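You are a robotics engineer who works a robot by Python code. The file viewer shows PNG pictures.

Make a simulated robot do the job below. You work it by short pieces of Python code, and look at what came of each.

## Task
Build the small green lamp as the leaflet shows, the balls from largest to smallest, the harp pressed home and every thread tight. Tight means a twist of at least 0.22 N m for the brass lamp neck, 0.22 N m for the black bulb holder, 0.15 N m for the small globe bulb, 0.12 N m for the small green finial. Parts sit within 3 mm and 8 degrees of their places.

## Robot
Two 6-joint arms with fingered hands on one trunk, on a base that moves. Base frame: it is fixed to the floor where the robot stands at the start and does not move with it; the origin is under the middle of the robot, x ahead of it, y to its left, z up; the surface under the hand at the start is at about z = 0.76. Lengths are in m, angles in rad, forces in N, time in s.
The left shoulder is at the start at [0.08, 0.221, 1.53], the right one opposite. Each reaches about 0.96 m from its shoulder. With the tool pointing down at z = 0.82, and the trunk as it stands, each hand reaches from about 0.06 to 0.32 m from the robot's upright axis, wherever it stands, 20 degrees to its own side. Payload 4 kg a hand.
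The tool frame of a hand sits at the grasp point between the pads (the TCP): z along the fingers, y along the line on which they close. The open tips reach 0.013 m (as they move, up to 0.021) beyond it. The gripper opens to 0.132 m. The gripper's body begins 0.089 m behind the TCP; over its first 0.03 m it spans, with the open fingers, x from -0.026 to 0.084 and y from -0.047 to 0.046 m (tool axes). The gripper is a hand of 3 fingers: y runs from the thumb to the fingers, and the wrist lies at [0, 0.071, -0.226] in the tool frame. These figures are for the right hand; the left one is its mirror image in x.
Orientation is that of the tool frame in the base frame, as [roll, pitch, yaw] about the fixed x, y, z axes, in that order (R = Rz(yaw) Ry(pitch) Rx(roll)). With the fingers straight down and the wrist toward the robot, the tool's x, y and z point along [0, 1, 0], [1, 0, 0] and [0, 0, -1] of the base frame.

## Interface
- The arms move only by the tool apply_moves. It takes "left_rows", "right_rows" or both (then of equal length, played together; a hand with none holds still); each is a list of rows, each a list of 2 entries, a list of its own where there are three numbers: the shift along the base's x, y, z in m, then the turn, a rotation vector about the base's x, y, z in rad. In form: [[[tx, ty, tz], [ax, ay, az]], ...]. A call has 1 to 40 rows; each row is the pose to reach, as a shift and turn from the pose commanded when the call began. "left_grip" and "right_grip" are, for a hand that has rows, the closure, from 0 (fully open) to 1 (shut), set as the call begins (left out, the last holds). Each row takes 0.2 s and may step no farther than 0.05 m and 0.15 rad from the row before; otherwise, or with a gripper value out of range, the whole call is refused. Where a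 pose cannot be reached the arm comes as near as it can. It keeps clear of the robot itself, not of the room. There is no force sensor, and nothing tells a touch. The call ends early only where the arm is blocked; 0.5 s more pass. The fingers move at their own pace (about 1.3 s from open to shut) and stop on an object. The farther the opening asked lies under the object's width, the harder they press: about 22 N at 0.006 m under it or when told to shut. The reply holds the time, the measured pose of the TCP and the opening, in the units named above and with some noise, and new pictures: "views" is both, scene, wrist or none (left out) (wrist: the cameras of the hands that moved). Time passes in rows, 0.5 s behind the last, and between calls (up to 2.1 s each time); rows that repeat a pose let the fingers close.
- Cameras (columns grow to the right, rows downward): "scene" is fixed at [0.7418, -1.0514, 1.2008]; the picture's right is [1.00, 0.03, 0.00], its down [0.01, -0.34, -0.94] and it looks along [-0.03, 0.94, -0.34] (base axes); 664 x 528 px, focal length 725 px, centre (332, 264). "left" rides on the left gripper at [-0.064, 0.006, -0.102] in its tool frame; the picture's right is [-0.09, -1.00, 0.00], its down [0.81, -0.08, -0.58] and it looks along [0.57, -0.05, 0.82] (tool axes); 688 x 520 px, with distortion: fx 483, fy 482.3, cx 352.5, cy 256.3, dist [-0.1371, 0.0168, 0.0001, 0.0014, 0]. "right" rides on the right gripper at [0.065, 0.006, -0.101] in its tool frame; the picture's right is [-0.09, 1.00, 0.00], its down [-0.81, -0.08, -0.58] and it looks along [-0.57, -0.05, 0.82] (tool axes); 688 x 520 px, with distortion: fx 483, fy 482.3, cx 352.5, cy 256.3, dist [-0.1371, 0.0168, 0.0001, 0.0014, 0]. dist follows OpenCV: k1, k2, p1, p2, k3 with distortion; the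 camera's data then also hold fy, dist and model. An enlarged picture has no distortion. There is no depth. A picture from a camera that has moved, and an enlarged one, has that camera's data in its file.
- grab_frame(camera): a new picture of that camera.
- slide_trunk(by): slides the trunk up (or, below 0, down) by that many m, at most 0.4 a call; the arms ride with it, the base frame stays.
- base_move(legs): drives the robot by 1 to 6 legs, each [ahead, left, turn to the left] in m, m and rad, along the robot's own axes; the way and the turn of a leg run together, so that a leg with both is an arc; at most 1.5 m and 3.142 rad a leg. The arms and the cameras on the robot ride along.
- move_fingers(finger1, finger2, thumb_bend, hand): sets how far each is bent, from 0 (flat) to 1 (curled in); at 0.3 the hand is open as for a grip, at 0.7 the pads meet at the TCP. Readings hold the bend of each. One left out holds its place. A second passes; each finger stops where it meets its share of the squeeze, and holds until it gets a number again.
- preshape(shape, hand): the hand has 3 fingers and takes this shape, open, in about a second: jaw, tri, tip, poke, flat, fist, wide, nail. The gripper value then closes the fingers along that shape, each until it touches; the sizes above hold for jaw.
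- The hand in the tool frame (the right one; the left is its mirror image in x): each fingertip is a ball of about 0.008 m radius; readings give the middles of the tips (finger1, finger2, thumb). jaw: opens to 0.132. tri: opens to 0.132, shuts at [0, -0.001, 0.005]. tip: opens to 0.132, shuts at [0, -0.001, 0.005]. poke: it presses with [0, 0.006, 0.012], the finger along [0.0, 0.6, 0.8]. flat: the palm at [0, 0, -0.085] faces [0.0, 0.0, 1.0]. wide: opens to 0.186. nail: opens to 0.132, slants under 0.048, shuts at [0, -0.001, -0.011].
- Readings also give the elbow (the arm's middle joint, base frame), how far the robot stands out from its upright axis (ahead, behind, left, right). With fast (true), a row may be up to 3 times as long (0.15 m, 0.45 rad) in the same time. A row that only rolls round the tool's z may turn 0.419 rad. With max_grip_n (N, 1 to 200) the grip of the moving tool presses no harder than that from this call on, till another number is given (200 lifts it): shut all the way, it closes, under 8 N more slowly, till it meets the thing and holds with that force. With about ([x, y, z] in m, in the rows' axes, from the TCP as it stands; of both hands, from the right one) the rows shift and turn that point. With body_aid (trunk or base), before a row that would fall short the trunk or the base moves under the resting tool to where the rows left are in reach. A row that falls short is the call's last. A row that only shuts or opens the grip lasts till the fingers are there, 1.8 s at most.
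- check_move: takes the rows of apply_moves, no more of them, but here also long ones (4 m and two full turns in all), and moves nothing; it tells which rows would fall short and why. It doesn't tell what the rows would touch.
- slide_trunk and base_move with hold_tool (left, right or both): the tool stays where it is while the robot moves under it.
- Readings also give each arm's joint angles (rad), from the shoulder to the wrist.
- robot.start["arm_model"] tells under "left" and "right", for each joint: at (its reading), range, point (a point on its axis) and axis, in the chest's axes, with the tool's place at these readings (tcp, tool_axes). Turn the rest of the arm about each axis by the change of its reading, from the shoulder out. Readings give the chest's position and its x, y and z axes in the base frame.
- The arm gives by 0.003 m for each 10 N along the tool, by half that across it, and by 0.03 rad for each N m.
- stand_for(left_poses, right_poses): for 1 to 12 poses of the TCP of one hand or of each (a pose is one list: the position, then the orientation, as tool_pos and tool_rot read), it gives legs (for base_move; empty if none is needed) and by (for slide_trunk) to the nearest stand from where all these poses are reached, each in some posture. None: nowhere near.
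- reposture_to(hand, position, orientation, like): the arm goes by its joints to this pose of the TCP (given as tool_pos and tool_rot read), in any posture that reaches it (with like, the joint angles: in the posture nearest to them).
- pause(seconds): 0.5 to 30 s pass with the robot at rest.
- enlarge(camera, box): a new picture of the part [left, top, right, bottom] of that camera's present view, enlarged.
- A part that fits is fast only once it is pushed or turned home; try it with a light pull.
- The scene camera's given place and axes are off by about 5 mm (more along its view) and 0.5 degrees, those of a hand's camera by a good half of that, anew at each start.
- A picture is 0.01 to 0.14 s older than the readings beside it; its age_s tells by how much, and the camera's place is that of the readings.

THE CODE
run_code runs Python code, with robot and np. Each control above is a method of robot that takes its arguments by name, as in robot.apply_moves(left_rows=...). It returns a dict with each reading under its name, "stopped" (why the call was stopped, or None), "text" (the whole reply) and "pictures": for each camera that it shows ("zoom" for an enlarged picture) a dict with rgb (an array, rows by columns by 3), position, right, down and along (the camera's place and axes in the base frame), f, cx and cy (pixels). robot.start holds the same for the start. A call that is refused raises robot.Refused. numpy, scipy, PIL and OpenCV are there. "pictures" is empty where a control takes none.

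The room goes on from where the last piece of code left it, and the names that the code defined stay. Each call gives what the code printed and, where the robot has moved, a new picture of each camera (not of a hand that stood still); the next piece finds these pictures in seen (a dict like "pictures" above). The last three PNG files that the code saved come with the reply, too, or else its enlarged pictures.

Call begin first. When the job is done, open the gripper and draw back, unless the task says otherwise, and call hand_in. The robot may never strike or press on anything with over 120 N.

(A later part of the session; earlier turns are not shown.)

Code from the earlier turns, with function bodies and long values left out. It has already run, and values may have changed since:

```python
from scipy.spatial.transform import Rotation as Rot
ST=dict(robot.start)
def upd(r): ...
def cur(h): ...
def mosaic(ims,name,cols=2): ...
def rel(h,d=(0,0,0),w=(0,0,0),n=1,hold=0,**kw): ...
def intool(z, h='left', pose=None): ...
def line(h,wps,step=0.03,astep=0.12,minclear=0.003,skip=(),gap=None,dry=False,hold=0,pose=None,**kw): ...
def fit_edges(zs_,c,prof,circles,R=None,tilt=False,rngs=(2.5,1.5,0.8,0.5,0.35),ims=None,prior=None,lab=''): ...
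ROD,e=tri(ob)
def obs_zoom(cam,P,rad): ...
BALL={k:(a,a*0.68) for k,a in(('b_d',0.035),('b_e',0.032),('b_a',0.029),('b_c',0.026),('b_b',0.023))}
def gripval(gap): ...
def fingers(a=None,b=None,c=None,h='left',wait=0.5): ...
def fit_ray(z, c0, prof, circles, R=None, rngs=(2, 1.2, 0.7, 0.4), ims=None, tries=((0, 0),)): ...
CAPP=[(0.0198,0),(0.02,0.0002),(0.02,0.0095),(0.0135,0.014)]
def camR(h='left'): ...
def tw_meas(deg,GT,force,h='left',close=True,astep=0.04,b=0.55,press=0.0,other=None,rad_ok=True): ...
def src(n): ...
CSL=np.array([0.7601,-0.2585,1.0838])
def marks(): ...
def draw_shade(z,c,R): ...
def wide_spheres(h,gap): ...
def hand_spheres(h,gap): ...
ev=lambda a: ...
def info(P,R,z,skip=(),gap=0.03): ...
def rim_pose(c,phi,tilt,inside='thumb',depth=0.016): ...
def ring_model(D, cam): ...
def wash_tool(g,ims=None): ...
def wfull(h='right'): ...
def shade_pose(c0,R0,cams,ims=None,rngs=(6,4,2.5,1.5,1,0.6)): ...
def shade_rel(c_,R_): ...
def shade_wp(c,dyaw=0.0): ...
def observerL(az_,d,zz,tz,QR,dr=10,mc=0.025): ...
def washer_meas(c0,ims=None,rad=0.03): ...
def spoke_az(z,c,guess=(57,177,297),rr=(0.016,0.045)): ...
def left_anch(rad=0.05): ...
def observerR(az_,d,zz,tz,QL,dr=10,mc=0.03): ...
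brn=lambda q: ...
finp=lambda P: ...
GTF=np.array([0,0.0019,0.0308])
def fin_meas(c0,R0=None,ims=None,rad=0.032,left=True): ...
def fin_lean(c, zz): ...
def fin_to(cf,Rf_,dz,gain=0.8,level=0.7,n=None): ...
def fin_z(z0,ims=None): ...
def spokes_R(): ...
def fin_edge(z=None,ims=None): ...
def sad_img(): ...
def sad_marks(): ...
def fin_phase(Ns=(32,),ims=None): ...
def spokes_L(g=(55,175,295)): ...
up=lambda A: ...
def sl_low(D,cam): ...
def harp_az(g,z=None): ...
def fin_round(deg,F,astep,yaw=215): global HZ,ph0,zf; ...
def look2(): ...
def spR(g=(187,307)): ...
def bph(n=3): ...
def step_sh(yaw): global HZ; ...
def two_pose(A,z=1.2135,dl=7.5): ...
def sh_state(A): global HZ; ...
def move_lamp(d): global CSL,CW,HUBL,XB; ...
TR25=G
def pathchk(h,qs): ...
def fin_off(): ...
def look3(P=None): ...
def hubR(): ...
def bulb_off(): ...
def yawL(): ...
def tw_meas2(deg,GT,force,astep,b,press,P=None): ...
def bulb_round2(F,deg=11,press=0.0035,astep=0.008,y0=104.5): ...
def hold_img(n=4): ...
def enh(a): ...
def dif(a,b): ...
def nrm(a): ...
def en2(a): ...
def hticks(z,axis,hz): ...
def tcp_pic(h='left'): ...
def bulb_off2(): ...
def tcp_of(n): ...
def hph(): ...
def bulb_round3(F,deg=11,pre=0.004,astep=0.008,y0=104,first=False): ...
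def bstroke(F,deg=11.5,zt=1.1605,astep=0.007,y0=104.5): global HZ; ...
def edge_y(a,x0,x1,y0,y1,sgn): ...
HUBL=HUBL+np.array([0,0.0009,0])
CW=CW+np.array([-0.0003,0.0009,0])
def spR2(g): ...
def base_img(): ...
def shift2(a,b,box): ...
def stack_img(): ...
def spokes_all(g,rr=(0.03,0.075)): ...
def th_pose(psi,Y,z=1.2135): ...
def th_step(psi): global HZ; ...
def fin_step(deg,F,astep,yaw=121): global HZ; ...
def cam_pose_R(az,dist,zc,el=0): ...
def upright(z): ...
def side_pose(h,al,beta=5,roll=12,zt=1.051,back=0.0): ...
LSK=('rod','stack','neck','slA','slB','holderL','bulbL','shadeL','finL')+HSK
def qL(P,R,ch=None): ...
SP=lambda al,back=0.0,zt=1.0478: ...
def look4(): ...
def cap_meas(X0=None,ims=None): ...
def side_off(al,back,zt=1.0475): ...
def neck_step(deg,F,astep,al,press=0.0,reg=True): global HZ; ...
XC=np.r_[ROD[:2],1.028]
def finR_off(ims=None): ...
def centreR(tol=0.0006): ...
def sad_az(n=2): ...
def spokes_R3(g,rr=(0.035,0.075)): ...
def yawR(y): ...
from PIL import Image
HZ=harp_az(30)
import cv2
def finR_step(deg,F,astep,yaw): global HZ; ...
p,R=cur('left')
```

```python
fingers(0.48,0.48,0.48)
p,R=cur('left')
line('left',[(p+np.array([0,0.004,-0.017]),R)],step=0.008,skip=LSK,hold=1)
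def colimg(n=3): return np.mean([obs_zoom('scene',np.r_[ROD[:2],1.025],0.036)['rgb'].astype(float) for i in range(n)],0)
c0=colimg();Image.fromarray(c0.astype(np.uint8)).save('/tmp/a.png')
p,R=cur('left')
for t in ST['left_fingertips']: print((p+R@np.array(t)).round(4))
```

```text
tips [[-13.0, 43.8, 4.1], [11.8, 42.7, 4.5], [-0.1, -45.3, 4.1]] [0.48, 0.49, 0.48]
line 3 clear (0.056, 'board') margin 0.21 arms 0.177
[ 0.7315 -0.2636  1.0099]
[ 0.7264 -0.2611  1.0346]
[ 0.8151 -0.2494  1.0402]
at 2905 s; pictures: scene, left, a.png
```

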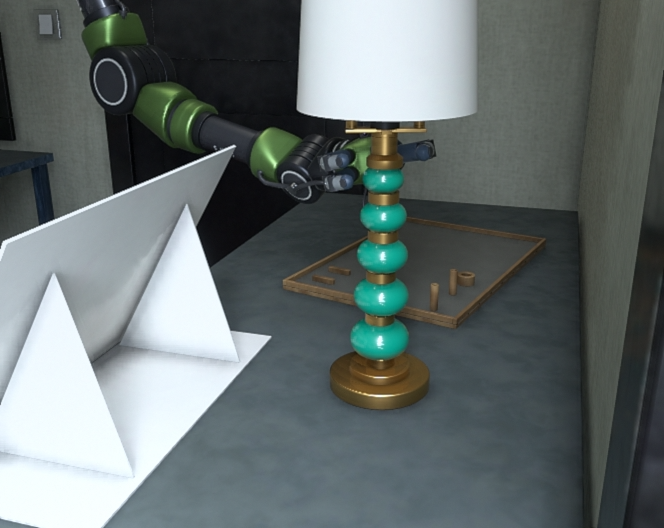

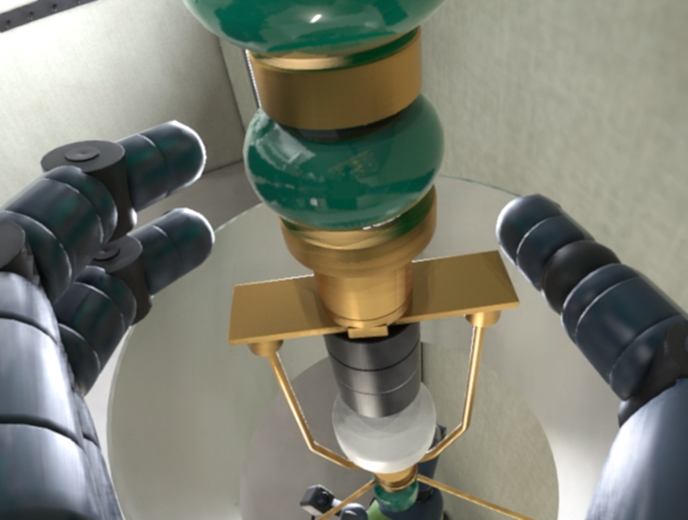

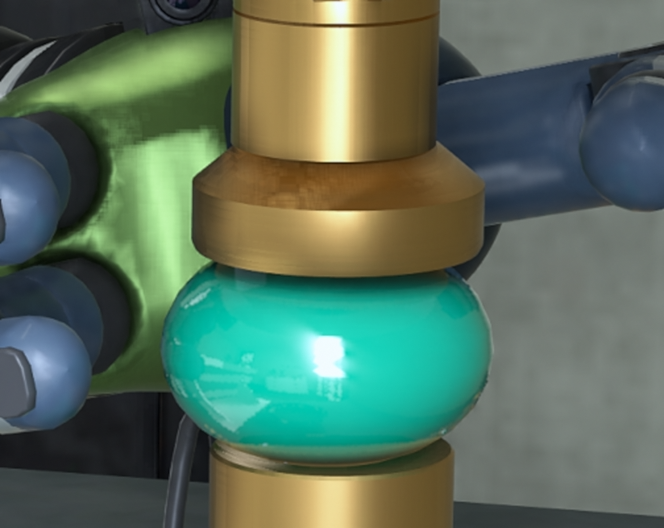

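```python
BX={'ball':(440,300,520,400),'cap':(455,190,500,250),'neck':(415,20,455,80),'spacer':(430,470,480,520)}
def colrep(c,ref):
    o={k:round(float(shift2(ref,c,b)[0]/7.2),2) for k,b in BX.items()};print('   shift mm',o);return o
for b in (0.525,0.535,0.542,0.549):
    fingers(a=b,wait=0);c=colimg(2);o=colrep(c,c0)
    if abs(o['neck'])>0.4 or abs(o['ball'])>0.9: break
Image.fromarray(c.astype(np.uint8)).save('/tmp/a.png')
```

```text
tips [[-11.7, 37.7, 5.6], [12.3, 43.5, 5.4], [-0.1, -45.3, 4.1]] [0.52, 0.49, 0.48]
   shift mm {'ball': -0.0, 'cap': 0.01, 'neck': 0.01, 'spacer': 0.02}
tips [[-12.1, 35.8, 6.7], [12.3, 43.5, 5.4], [-0.1, -45.3, 4.1]] [0.53, 0.49, 0.48]
   shift mm {'ball': -0.0, 'cap': 0.01, 'neck': 0.01, 'spacer': 0.02}
tips [[-11.6, 34.6, 4.6], [12.3, 43.5, 5.4], [-0.1, -45.3, 4.1]] [0.54, 0.49, 0.48]
   shift mm {'ball': -0.0, 'cap': 0.01, 'neck': 0.01, 'spacer': 0.02}
tips [[-11.6, 34.6, 4.6], [12.3, 43.5, 5.4], [-0.1, -45.3, 4.1]] [0.54, 0.49, 0.48]
   shift mm {'ball': -0.0, 'cap': 0.01, 'neck': 0.01, 'spacer': 0.02}
at 2909 s; pictures: scene, left, a.png
```

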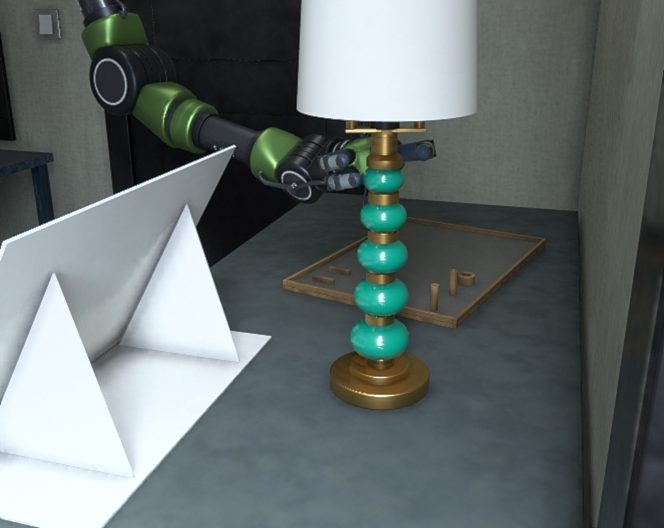

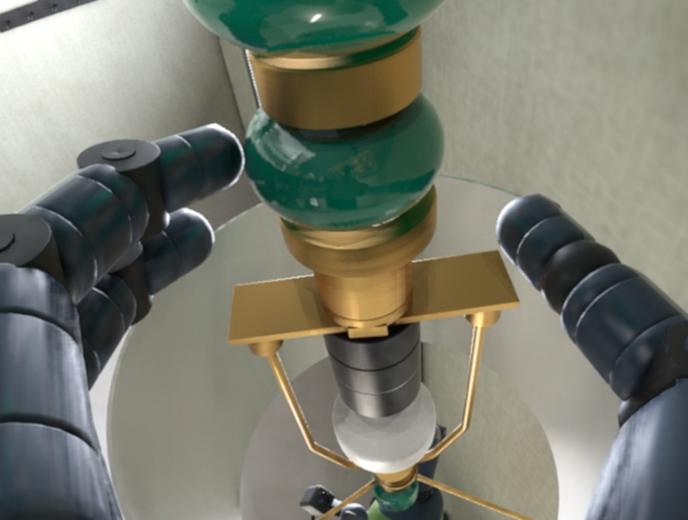

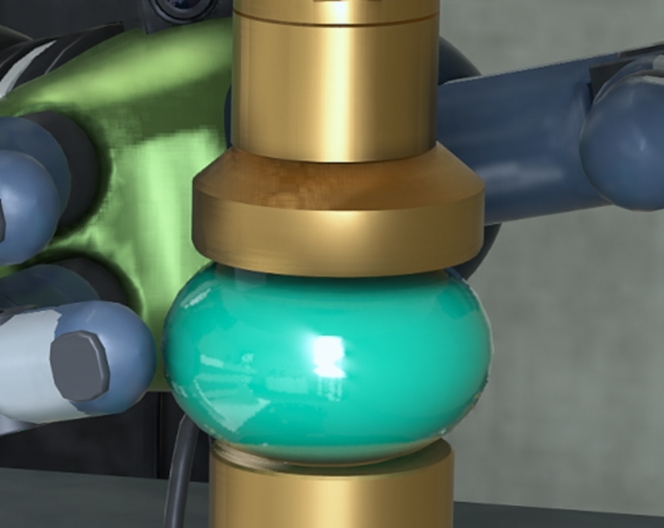

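```python
for i in range(5):
    rel('left',[0.0007,0,0],hold=1);c=colimg(2);o=colrep(c,c0)
    if abs(o['neck'])>0.5 or abs(o['ball'])>1.0: break
Image.fromarray(c.astype(np.uint8)).save('/tmp/a.png')
```

```text
shift mm {'ball': 0.0, 'cap': 0.02, 'neck': -0.02, 'spacer': 0.02}
   shift mm {'ball': 0.01, 'cap': 0.02, 'neck': -0.03, 'spacer': 0.02}
   shift mm {'ball': -0.0, 'cap': 0.03, 'neck': -0.0, 'spacer': 0.02}
   shift mm {'ball': 0.01, 'cap': 0.01, 'neck': 0.05, 'spacer': 0.02}
   shift mm {'ball': 0.05, 'cap': 0.01, 'neck': 0.06, 'spacer': 0.04}
at 2912 s; pictures: scene, a.png
```

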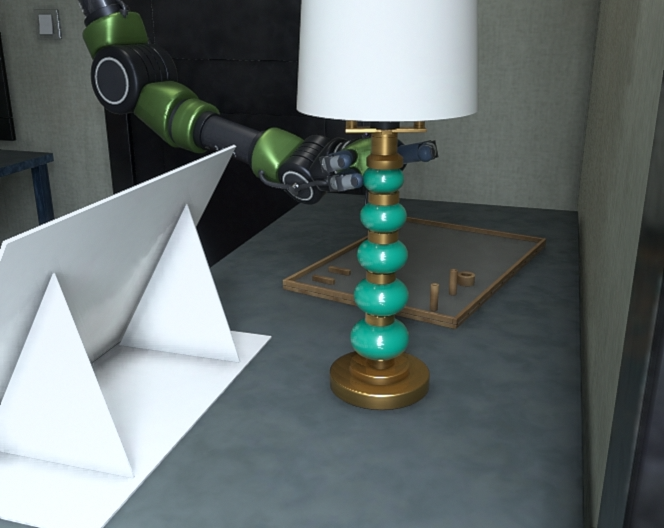

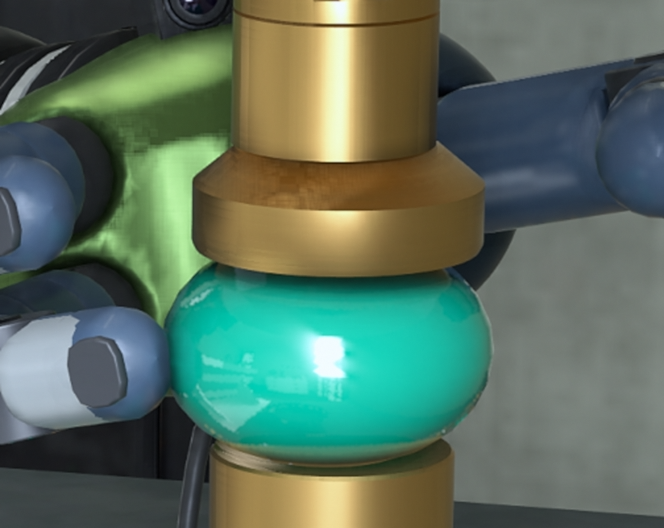

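```python
for i in range(5):
    rel('left',[0.0007,0,0],hold=1);c=colimg(2);o=colrep(c,c0)
    if abs(o['neck'])>0.5 or abs(o['ball'])>1.0: break
Image.fromarray(c.astype(np.uint8)).save('/tmp/a.png')
```

```text
shift mm {'ball': 0.06, 'cap': 0.01, 'neck': 0.08, 'spacer': 0.05}
   shift mm {'ball': 0.11, 'cap': 0.03, 'neck': 0.1, 'spacer': 0.1}
   shift mm {'ball': 0.14, 'cap': 0.04, 'neck': 0.12, 'spacer': 0.12}
   shift mm {'ball': 0.14, 'cap': 0.05, 'neck': 0.12, 'spacer': 0.13}
   shift mm {'ball': 0.15, 'cap': 0.08, 'neck': 0.15, 'spacer': 0.14}
at 2916 s; pictures: scene, left, a.png
```

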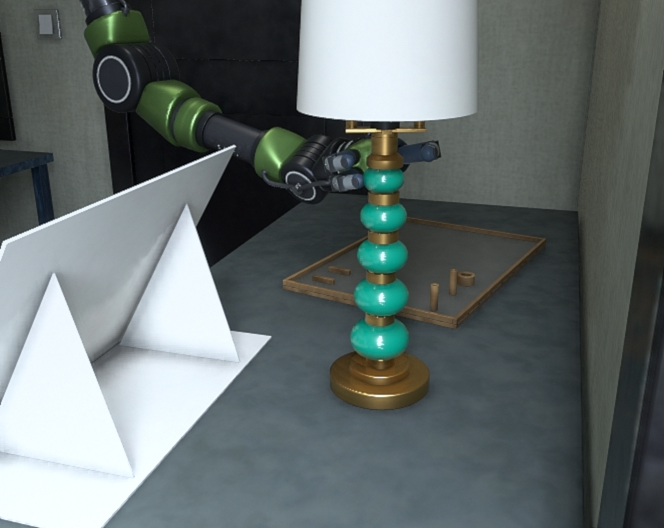

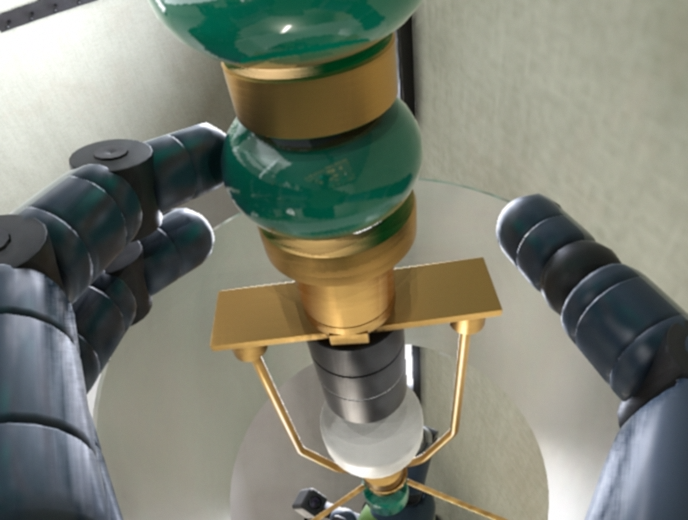

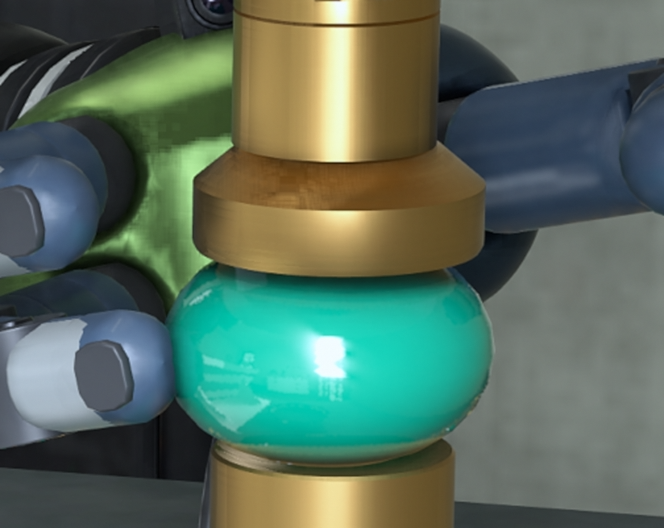

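```python
print(ST['left_fingertips'],ST['left_bend'],ST['left_tool_pos'])
for i in range(4):
    rel('left',[0.0007,0,0],hold=1);c=colimg(2);o=colrep(c,c0);print(ST['left_fingertips'][0])
    if abs(o['neck'])>0.6 or abs(o['ball'])>1.0: break
Image.fromarray(c.astype(np.uint8)).save('/tmp/a.png')
```

```text
[[-0.0119, 0.0375, 0.0063], [0.0123, 0.0435, 0.0054], [-0.0001, -0.0453, 0.0041]] [0.52, 0.49, 0.48] [0.7753, -0.2536, 1.0303]
   shift mm {'ball': 0.14, 'cap': 0.09, 'neck': 0.16, 'spacer': 0.13}
[-0.0115, 0.0379, 0.0053]
   shift mm {'ball': 0.15, 'cap': 0.08, 'neck': 0.16, 'spacer': 0.15}
[-0.0115, 0.0379, 0.0053]
   shift mm {'ball': 0.18, 'cap': 0.08, 'neck': 0.17, 'spacer': 0.17}
[-0.0115, 0.0379, 0.0053]
   shift mm {'ball': 0.15, 'cap': 0.02, 'neck': 0.17, 'spacer': 0.15}
[-0.0125, 0.0395, 0.0046]
at 2918 s; pictures: scene, a.png
```

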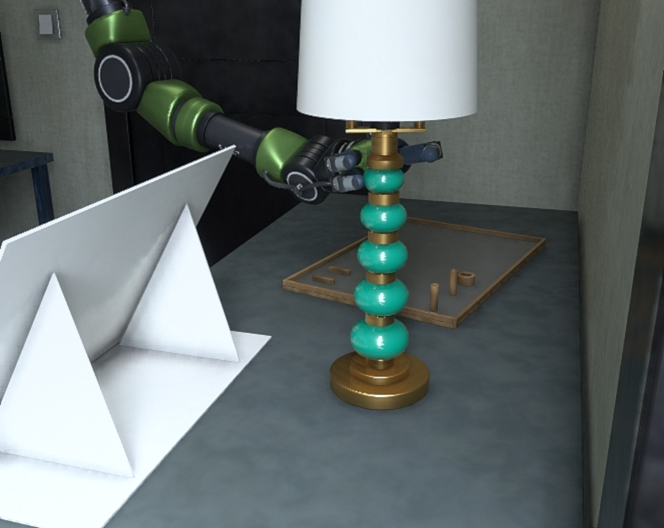

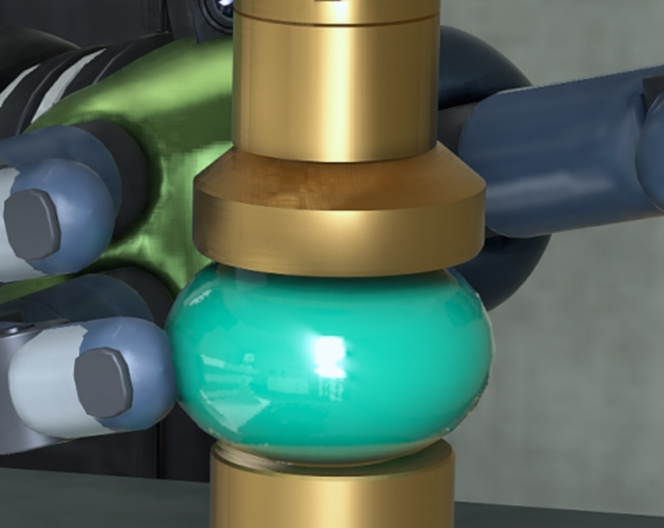

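```python
rel('left',[-0.009,0,0],n=2,hold=1);fingers(0.48,0.48,0.48)
c=colimg(2);colrep(c,c0)
def finR_step(deg,F,astep,yaw,press=0.0):
    global HZ
    yawR(yaw);centreR();b0=base_img();h0=HZ
    T=tw_meas(deg,GTF,F,h='right',astep=astep,b=0.58,press=press)
    if press: rel('right',[0,0,press],hold=1)
    HZ=harp_az(max(HZ-deg*0.8,1.0) if deg>0 else HZ-deg*0.7);s=shift2(b0,base_img(),(60,300,600,528));print('   => T %.2f harp CW %.1f base px'%(T,h0-HZ),s);return T
finR_step(20,200,0.02,144,press=0.004)
c=colimg(2);print({k:(shift2(c0,c,b)/7.2).round(2) for k,b in {'neckline':(250,5,420,45),'capbot':(230,250,450,290),'spacer':(230,455,430,500)}.items()})
```

```text
tips [[-11.7, 43.6, 4.4], [12.3, 43.5, 5.4], [-0.1, -45.3, 4.1]] [0.48, 0.49, 0.48]
   shift mm {'ball': 0.08, 'cap': -0.16, 'neck': -0.01, 'spacer': 0.07}
finial [ 0.7707 -0.2621  1.2113] in tool [-0.3  1.9 30.4] [0.98]
spring [-0.001   0.0008 -0.0119] later [-0.0023  0.0005 -0.0106] -> 0.40 / 0.35 Nm gap 0.0189
   harp az 2.3 (dx -0.23 mm, 0.47)
   => T 0.40 harp CW -0.9 base px [-0.15 -0.22]
{'neckline': array([ 0.01, -0.01]), 'capbot': array([ 0.03, -0.02]), 'spacer': array([0.08, 0.02])}
at 2930 s; pictures: scene, left, 6483_zoom.png, 6485_zoom.png, 6487_zoom.png
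```

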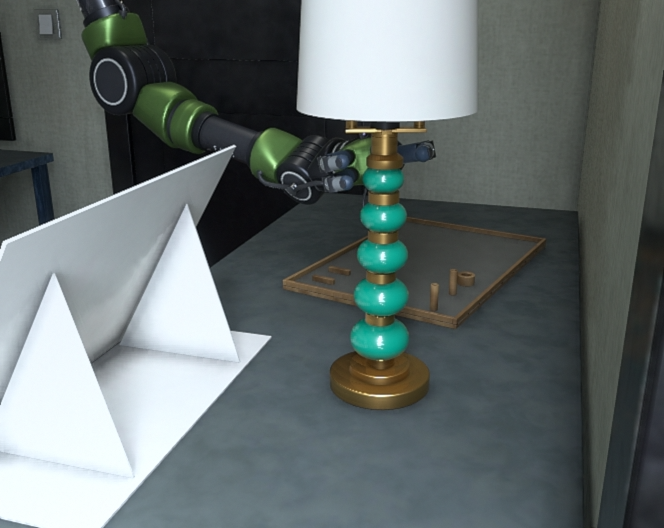

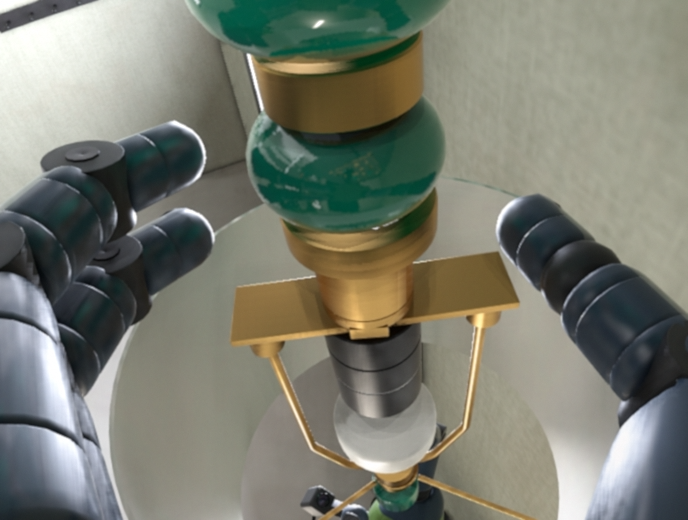

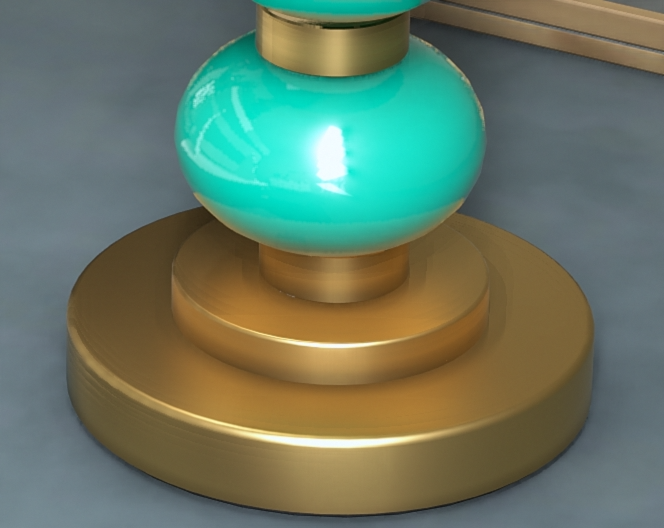

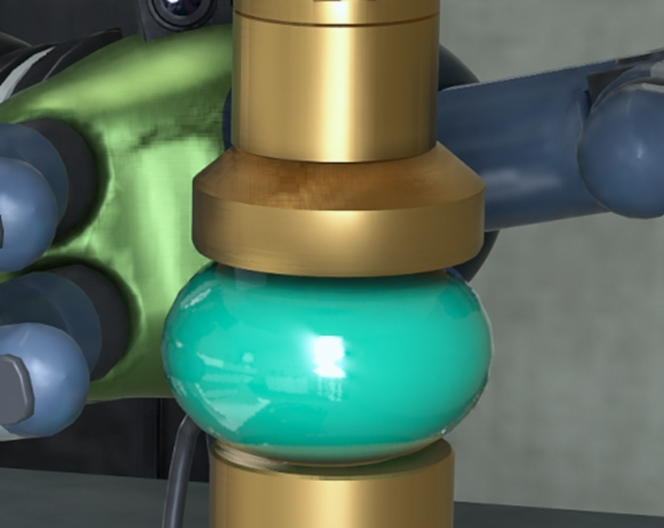

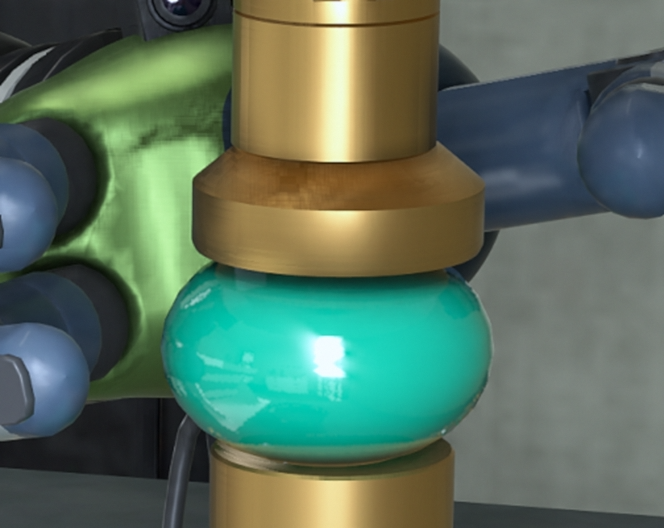

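```python
fingers(0.54,0.54,0.54)
al=94;BK=-0.0045;ZT2=1.0476
line('left',[SP(al,0.002,1.040),SP(al,0.0,ZT2-0.001),SP(al,BK,ZT2)],step=0.008,skip=LSK,hold=1)
def neck_centre(al,bk,zt):
    for k in range(4):
        e=side_off(al,bk,zt)
        if np.linalg.norm(e)<0.0008: break
        rel('left',e*0.7,hold=1)
neck_centre(al,BK,ZT2)
p,R=cur('left')
for t in ST['left_fingertips']: print((p+R@np.array(t)).round(4))
HZ=harp_az(HZ)
```

```text
tips [[-11.8, 35.6, 4.7], [11.5, 35.6, 5.1], [0.4, -35.5, 3.8]] [0.54, 0.54, 0.54]
line 4 clear (0.058, 'board') margin 0.25 arms 0.171
off [1.8 0.5 0.5] [0.63] 0.6
off [ 0.3  0.3 -0.5] [0.63] 0.61
[ 0.7413 -0.2711  1.0307]
[ 0.7342 -0.2683  1.0527]
[ 0.8058 -0.2616  1.0566]
   harp az 2.3 (dx -0.23 mm, 0.47)
at 2934 s; pictures: scene, left, 6493_zoom.png, 6496_zoom.png, 6498_zoom.png
```

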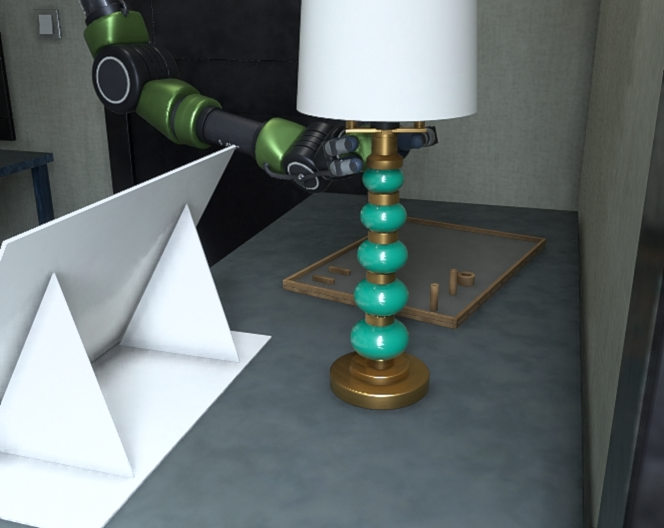

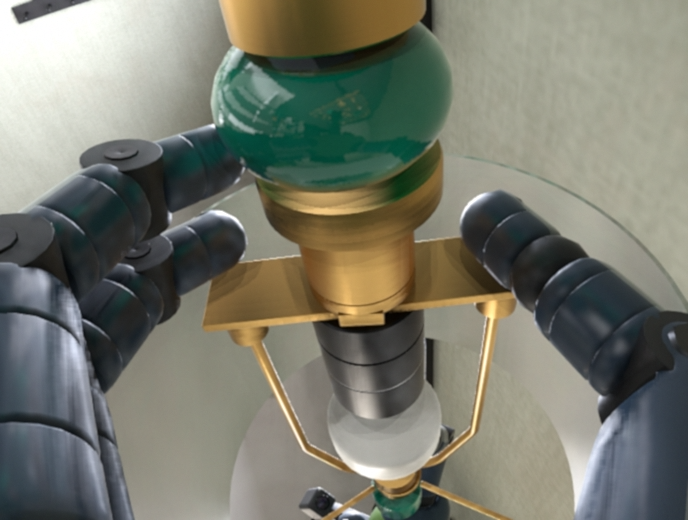

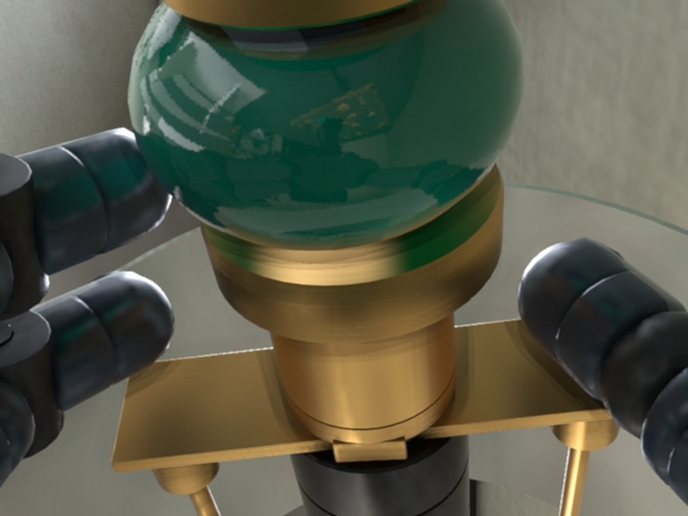

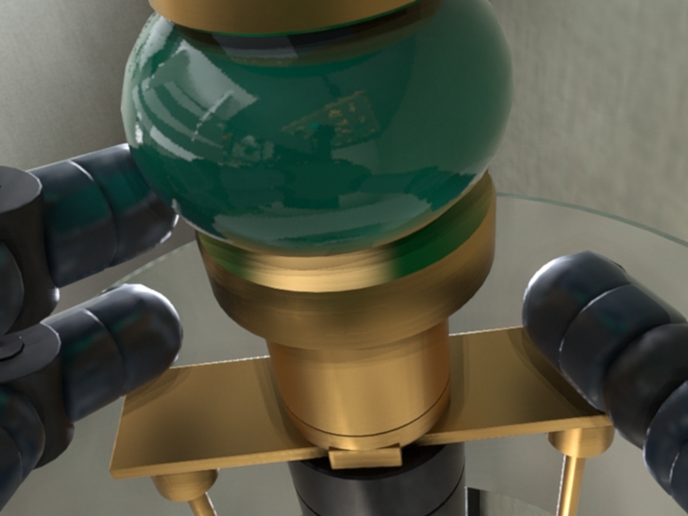

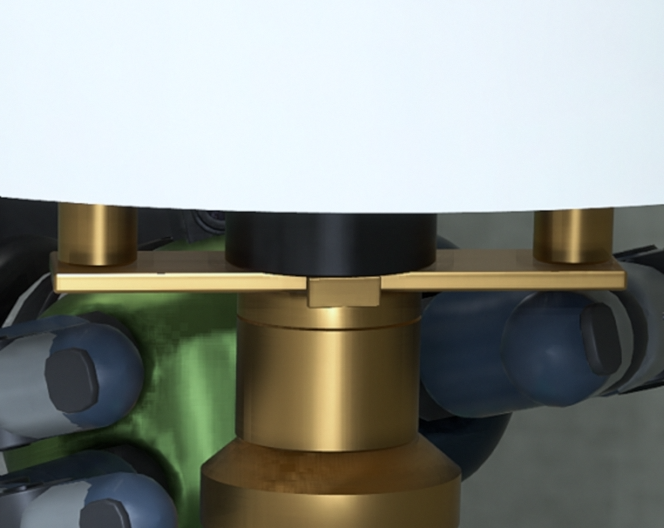

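```python
def neck_tw(deg,F=200,astep=0.04,piv=(0,-0.014,0.003),nclose=3):
    global HZ
    b0=base_img();h0=HZ
    p,R1=cur('left');n=max(2,int(np.ceil(np.radians(abs(deg))/astep)))
    r=upd(robot.apply_moves(left_rows=[[[0,0,0],[0,0,0]]]*nclose,left_grip=1.0,max_grip_n=F,views='wrist'));i0=r['pictures']['left']['rgb']
    t0=(np.array(ST['left_fingertips'])*1000).round(1).tolist();g0=ST['left_finger_gap'];print('closed',g0,t0)
    if g0>0.0255:
        rows=[[[0,0,0],[0,0,-np.radians(deg)*i/n]] for i in range(1,n+1)]
        r=upd(robot.apply_moves(left_rows=rows,about=(R1@np.array(piv)).tolist(),views='both'))
        z=r['pictures']['left'];A=np.array([z['right'],z['down'],z['along']]).T;print('twisted',ST['left_finger_gap'],(np.array(ST['left_fingertips'])*1000).round(1).tolist(),r['stopped'])
        mosaic([i0,z['rgb'],r['pictures']['scene']['rgb']],'/tmp/a.png',2)
    else: A=None;mosaic([i0],'/tmp/a.png',1)
    upd(robot.move_fingers(hand='left',finger1=0.53,finger2=0.53,thumb_bend=0.55));upd(robot.pause(seconds=0.6));B,_=camR('left')
    T=None
    if A is not None:
        w=Rot.from_matrix(B@A.T).as_rotvec();T=-w[2]/0.03;print('spring',w.round(4),'-> %.2f'%T)
    HZ=harp_az(HZ);print('harp CW %.1f base px'%(h0-HZ),shift2(b0,base_img(),(60,300,600,528)));return T
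neck_tw(16)
```

```text
closed 0.0184 [[-11.6, 26.2, 5.8], [11.6, 16.9, 5.1], [0.8, -14.3, 3.4]]
   harp az 5.2 (dx 0.47 mm, 0.44)
harp CW -2.9 base px [0.11 1.  ]
at 2939 s; pictures: scene, a.png
```

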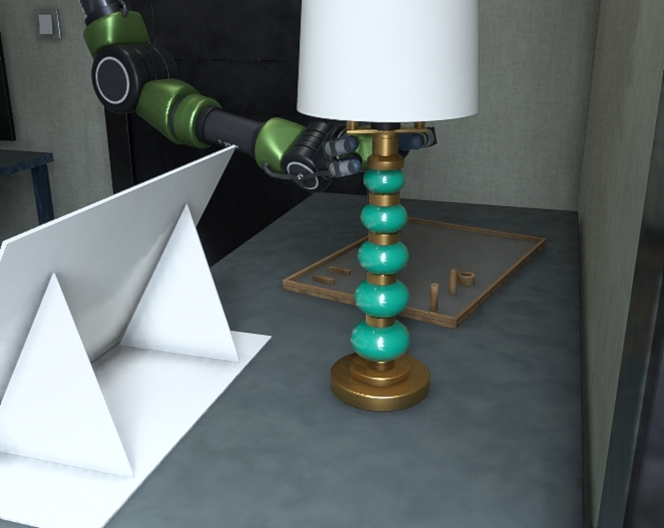

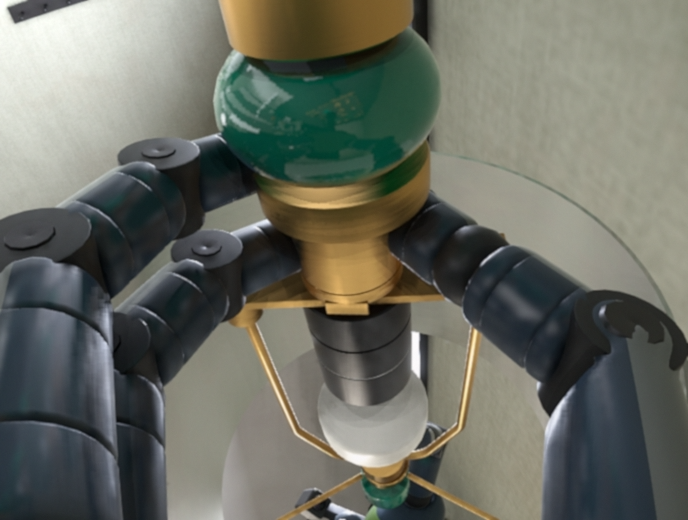

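```python
held=np.array(Image.open('/tmp/a.png'))[:520,:688,:3].copy()
pic=intool(robot.grab_frame(camera='left')['pictures']['left'],'left',cur('left'))
p,R=cur('left');outs=[]
for nm,im in(('now',pic['rgb']),('held',held)):
    z=dict(pic);z['rgb']=im;best=None
    for dy in(0,-0.005,-0.01):
        try:
            ims=[];circ=[(0.0199,0.0001)]
            x,g=fit_ray(z,XC+[0,dy,0],CAPP,circ,tries=TR25);X,_,inl=fit_edges(z,x,CAPP,circ,ims=ims,prior=[30,30,30])
            print(nm,dy,X.round(4),'axis in tool',(R.T@(X+[0,0,0.026]-p)*1000).round(1),inl,g)
            if best is None or inl[0]>best[0]: best=(inl[0],ims)
        except Exception as e: print(nm,dy,'ERR',e)
    outs.append(cv2.resize(im[140:380,190:510],None,fx=2.1,fy=2.1,interpolation=cv2.INTER_CUBIC))
mosaic(outs,'/tmp/b.png',2)
X,inl,g=cap_meas();print(X,inl,g);finR_off()
```

```text
now 0 [ 0.7729 -0.2652  1.0288] axis in tool [ 6.  -1.9  4.9] [0.66] 0.48
now -0.005 [ 0.7729 -0.2652  1.0288] axis in tool [ 6.  -1.9  5. ] [0.65] 0.65
now -0.01 [ 0.7729 -0.2652  1.0288] axis in tool [ 6.  -1.9  5. ] [0.65] 0.46
held 0 [ 0.7708 -0.2678  1.0313] axis in tool [ 8.5 -0.1  7.8] [0.65] 0.44
held -0.005 [ 0.7715 -0.2673  1.0216] axis in tool [-0.9  1.1  5.8] [0.5] 0.53
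held -0.01 [ 0.7708 -0.2678  1.0314] axis in tool [ 8.6 -0.1  7.8] [0.65] 0.67
[ 0.7729 -0.2649  1.0286] [0.67] 0.5
finial [ 0.7718 -0.2661  1.2099] in tool [ 2.8 -0.7 30.6] [0.97]
at 2939 s; pictures: b.png
```

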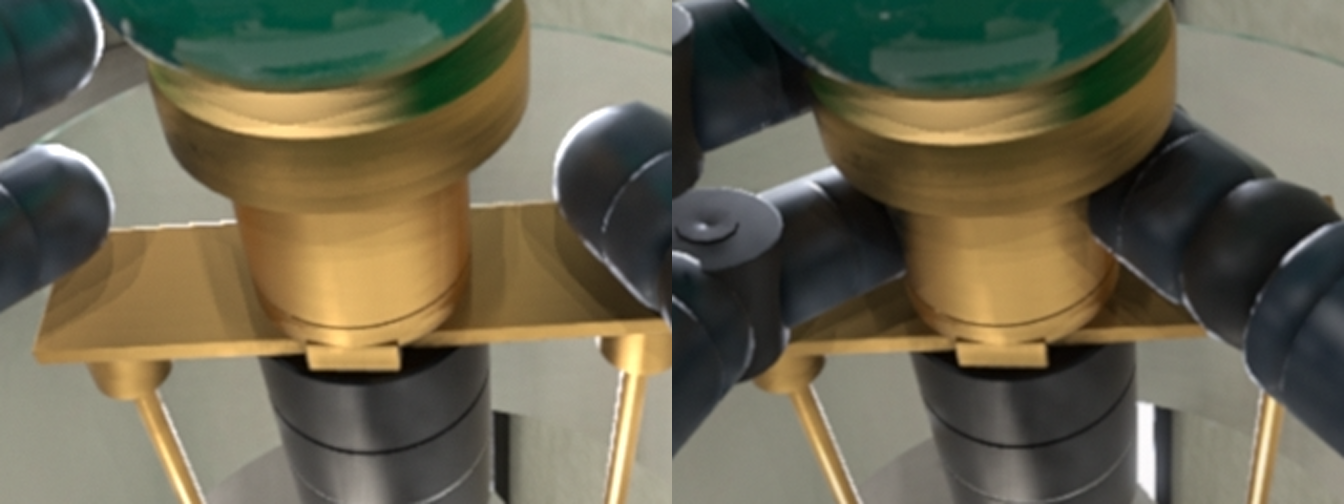

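```python
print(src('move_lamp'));print(ROD,XC,HUBL,CSL,CW)
move_lamp(np.array([0.0022,-0.0036,0]))
print(ROD,XC,HUBL,CSL,CW)
centreR()
al=94;BK=-0.0085;ZT2=1.047
line('left',[SP(al,BK,ZT2)],step=0.008,skip=LSK,hold=1)
neck_centre(al,BK,ZT2)
HZ=harp_az(HZ)
```

```text
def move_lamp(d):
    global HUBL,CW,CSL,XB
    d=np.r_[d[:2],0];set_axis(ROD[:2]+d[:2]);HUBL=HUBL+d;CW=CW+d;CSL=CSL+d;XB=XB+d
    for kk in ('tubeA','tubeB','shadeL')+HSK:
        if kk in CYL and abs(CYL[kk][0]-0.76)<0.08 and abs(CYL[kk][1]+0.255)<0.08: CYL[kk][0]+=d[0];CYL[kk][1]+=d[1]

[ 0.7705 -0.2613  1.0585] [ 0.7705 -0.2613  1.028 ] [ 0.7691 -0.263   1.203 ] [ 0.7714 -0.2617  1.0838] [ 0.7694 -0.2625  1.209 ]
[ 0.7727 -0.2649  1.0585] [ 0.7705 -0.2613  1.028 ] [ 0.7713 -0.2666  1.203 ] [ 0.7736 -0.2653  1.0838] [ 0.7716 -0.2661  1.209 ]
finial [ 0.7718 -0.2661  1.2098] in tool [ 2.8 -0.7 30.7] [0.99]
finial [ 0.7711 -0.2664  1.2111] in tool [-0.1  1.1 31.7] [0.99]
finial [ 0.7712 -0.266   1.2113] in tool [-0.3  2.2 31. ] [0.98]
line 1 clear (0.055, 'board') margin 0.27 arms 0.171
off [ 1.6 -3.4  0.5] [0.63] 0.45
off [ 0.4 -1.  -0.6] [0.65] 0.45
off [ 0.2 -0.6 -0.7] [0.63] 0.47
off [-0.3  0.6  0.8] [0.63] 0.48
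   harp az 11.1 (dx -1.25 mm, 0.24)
at 2943 s; pictures: scene, right, left, 6540_zoom.png, 6543_zoom.png, 6546_zoom.png
```

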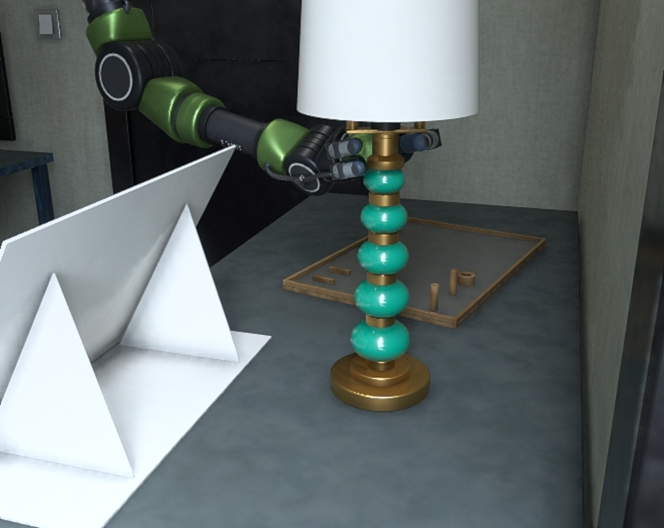

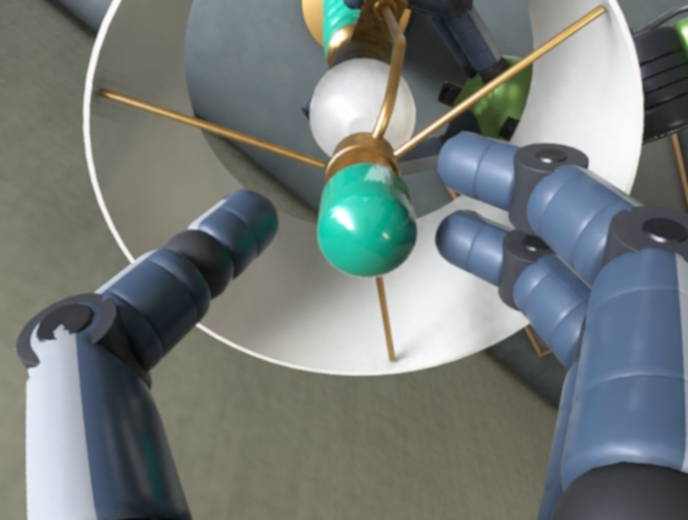

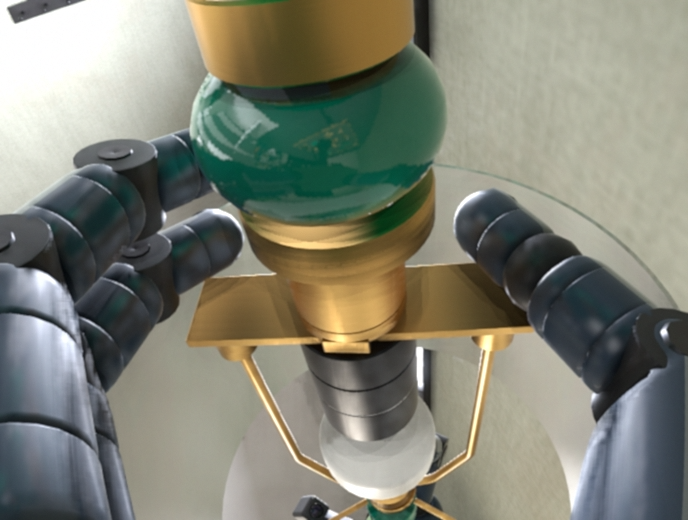

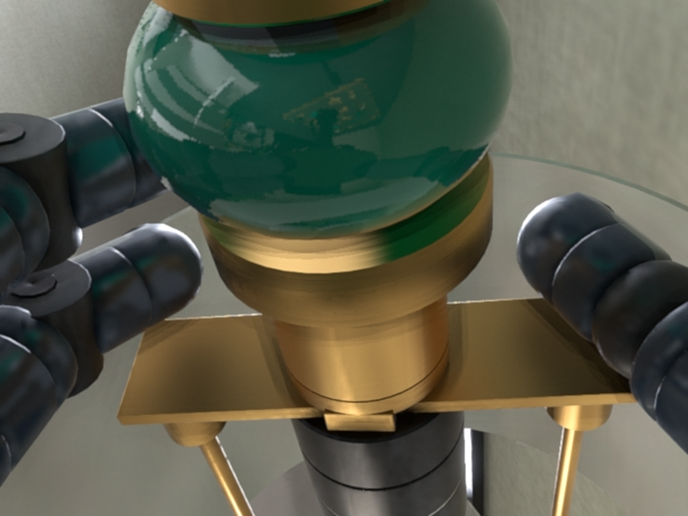

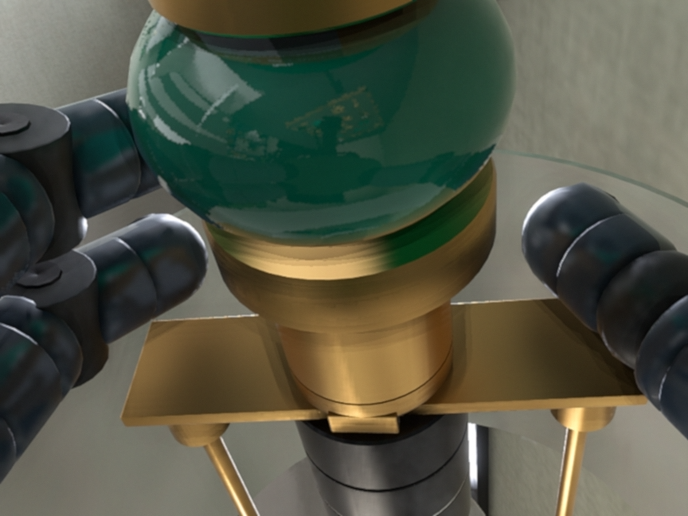

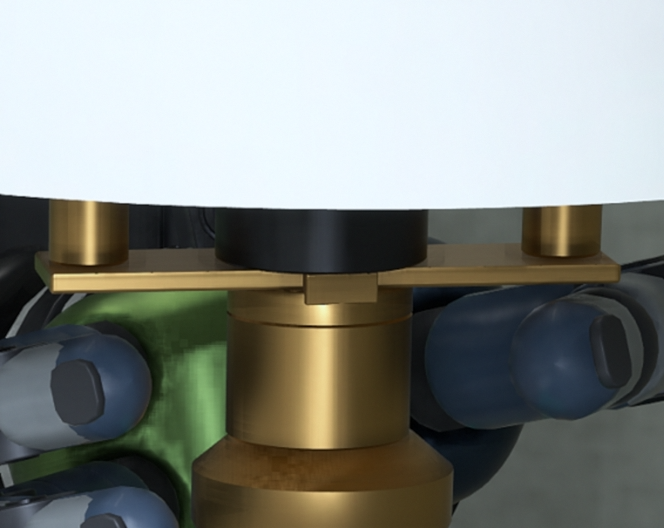

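```python
XC=np.r_[ROD[:2],1.028];CSL=CSL+np.array([-0.0012,0,0])
HZ=harp_az(6)
BK=-0.0075
neck_centre(al,BK,ZT2)
def axis_in_tool(rgb,pic,pose):
    z=dict(pic);z['rgb']=rgb;circ=[(0.0199,0.0001)];best=None
    for dy in(0,-0.006):
        x,g=fit_ray(z,XC+[0,dy,0],CAPP,circ,tries=TR25);X,_,inl=fit_edges(z,x,CAPP,circ,prior=[30,30,30])
        if best is None or inl[0]>best[0]: best=(inl[0],X)
    p,R=pose;return (R.T@(best[1]+[0,0,0.026]-p)*1000).round(1),best[0]
POSE=cur('left');PIC=intool(robot.grab_frame(camera='left')['pictures']['left'],'left',POSE)
print('open',axis_in_tool(PIC['rgb'],PIC,POSE))
rec=[]
def snap(tag):
    rec.append((tag,ST['t'],robot.grab_frame(camera='left')['pictures']['left']['rgb'],robot.grab_frame(camera='right')['pictures']['right']['rgb'],(np.array(ST['left_fingertips'])*1000).round(1).tolist()))
snap('open')
upd(robot.apply_moves(left_rows=[[[0,0,0],[0,0,0]]]*3,left_grip=1.0,max_grip_n=10));snap('closed')
upd(robot.pause(seconds=0.5));snap('later')
upd(robot.apply_moves(left_rows=[[[0,0,0],[0,0,0]]]*3,left_grip=gripval(0.054)));upd(robot.pause(seconds=0.6));snap('released')
for tag,t,a,b,tips in rec: print(tag,t,axis_in_tool(a,PIC,POSE),tips)
mosaic([r[2][100:420,120:580] for r in rec]+[r[3][60:380,130:590] for r in rec],'/tmp/a.png',4)
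HZ=harp_az(HZ)
```

```text
harp az 6.9 (dx -0.70 mm, 0.48)
off [-2.8  5.1 -0.3] [0.62] 0.64
off [-0.2  1.5  0. ] [0.63] 0.65
off [ 0.1  0.3 -0.8] [0.64] 0.64
off [ 0.  -0.  -0.5] [0.64] 0.63
open (array([ 6.2, -1.3, -1.3]), 0.63)
open 2944.5 (array([ 6.1, -1.3, -1.4]), 0.64) [[-12.1, 36.5, 6.0], [11.7, 36.3, 5.9], [0.0, -33.9, 3.8]]
closed 2945.7 (array([ 7.1, -1.2, -1.1]), 0.67) [[-12.1, 27.3, 4.8], [11.7, 20.4, 5.9], [-0.3, -19.0, 4.8]]
later 2946.3 (array([ 6.7, -2. , -0.7]), 0.59) [[-12.1, 27.3, 4.8], [11.3, 16.7, 5.0], [-0.3, -19.0, 4.8]]
released 2948.5 (array([ 6.4, -1.2, -0.6]), 0.65) [[-11.4, 35.2, 5.3], [11.8, 35.4, 4.6], [-0.3, -34.7, 2.7]]
   harp az 8.2 (dx -0.63 mm, 0.46)
at 2949 s; pictures: scene, left, a.png
```

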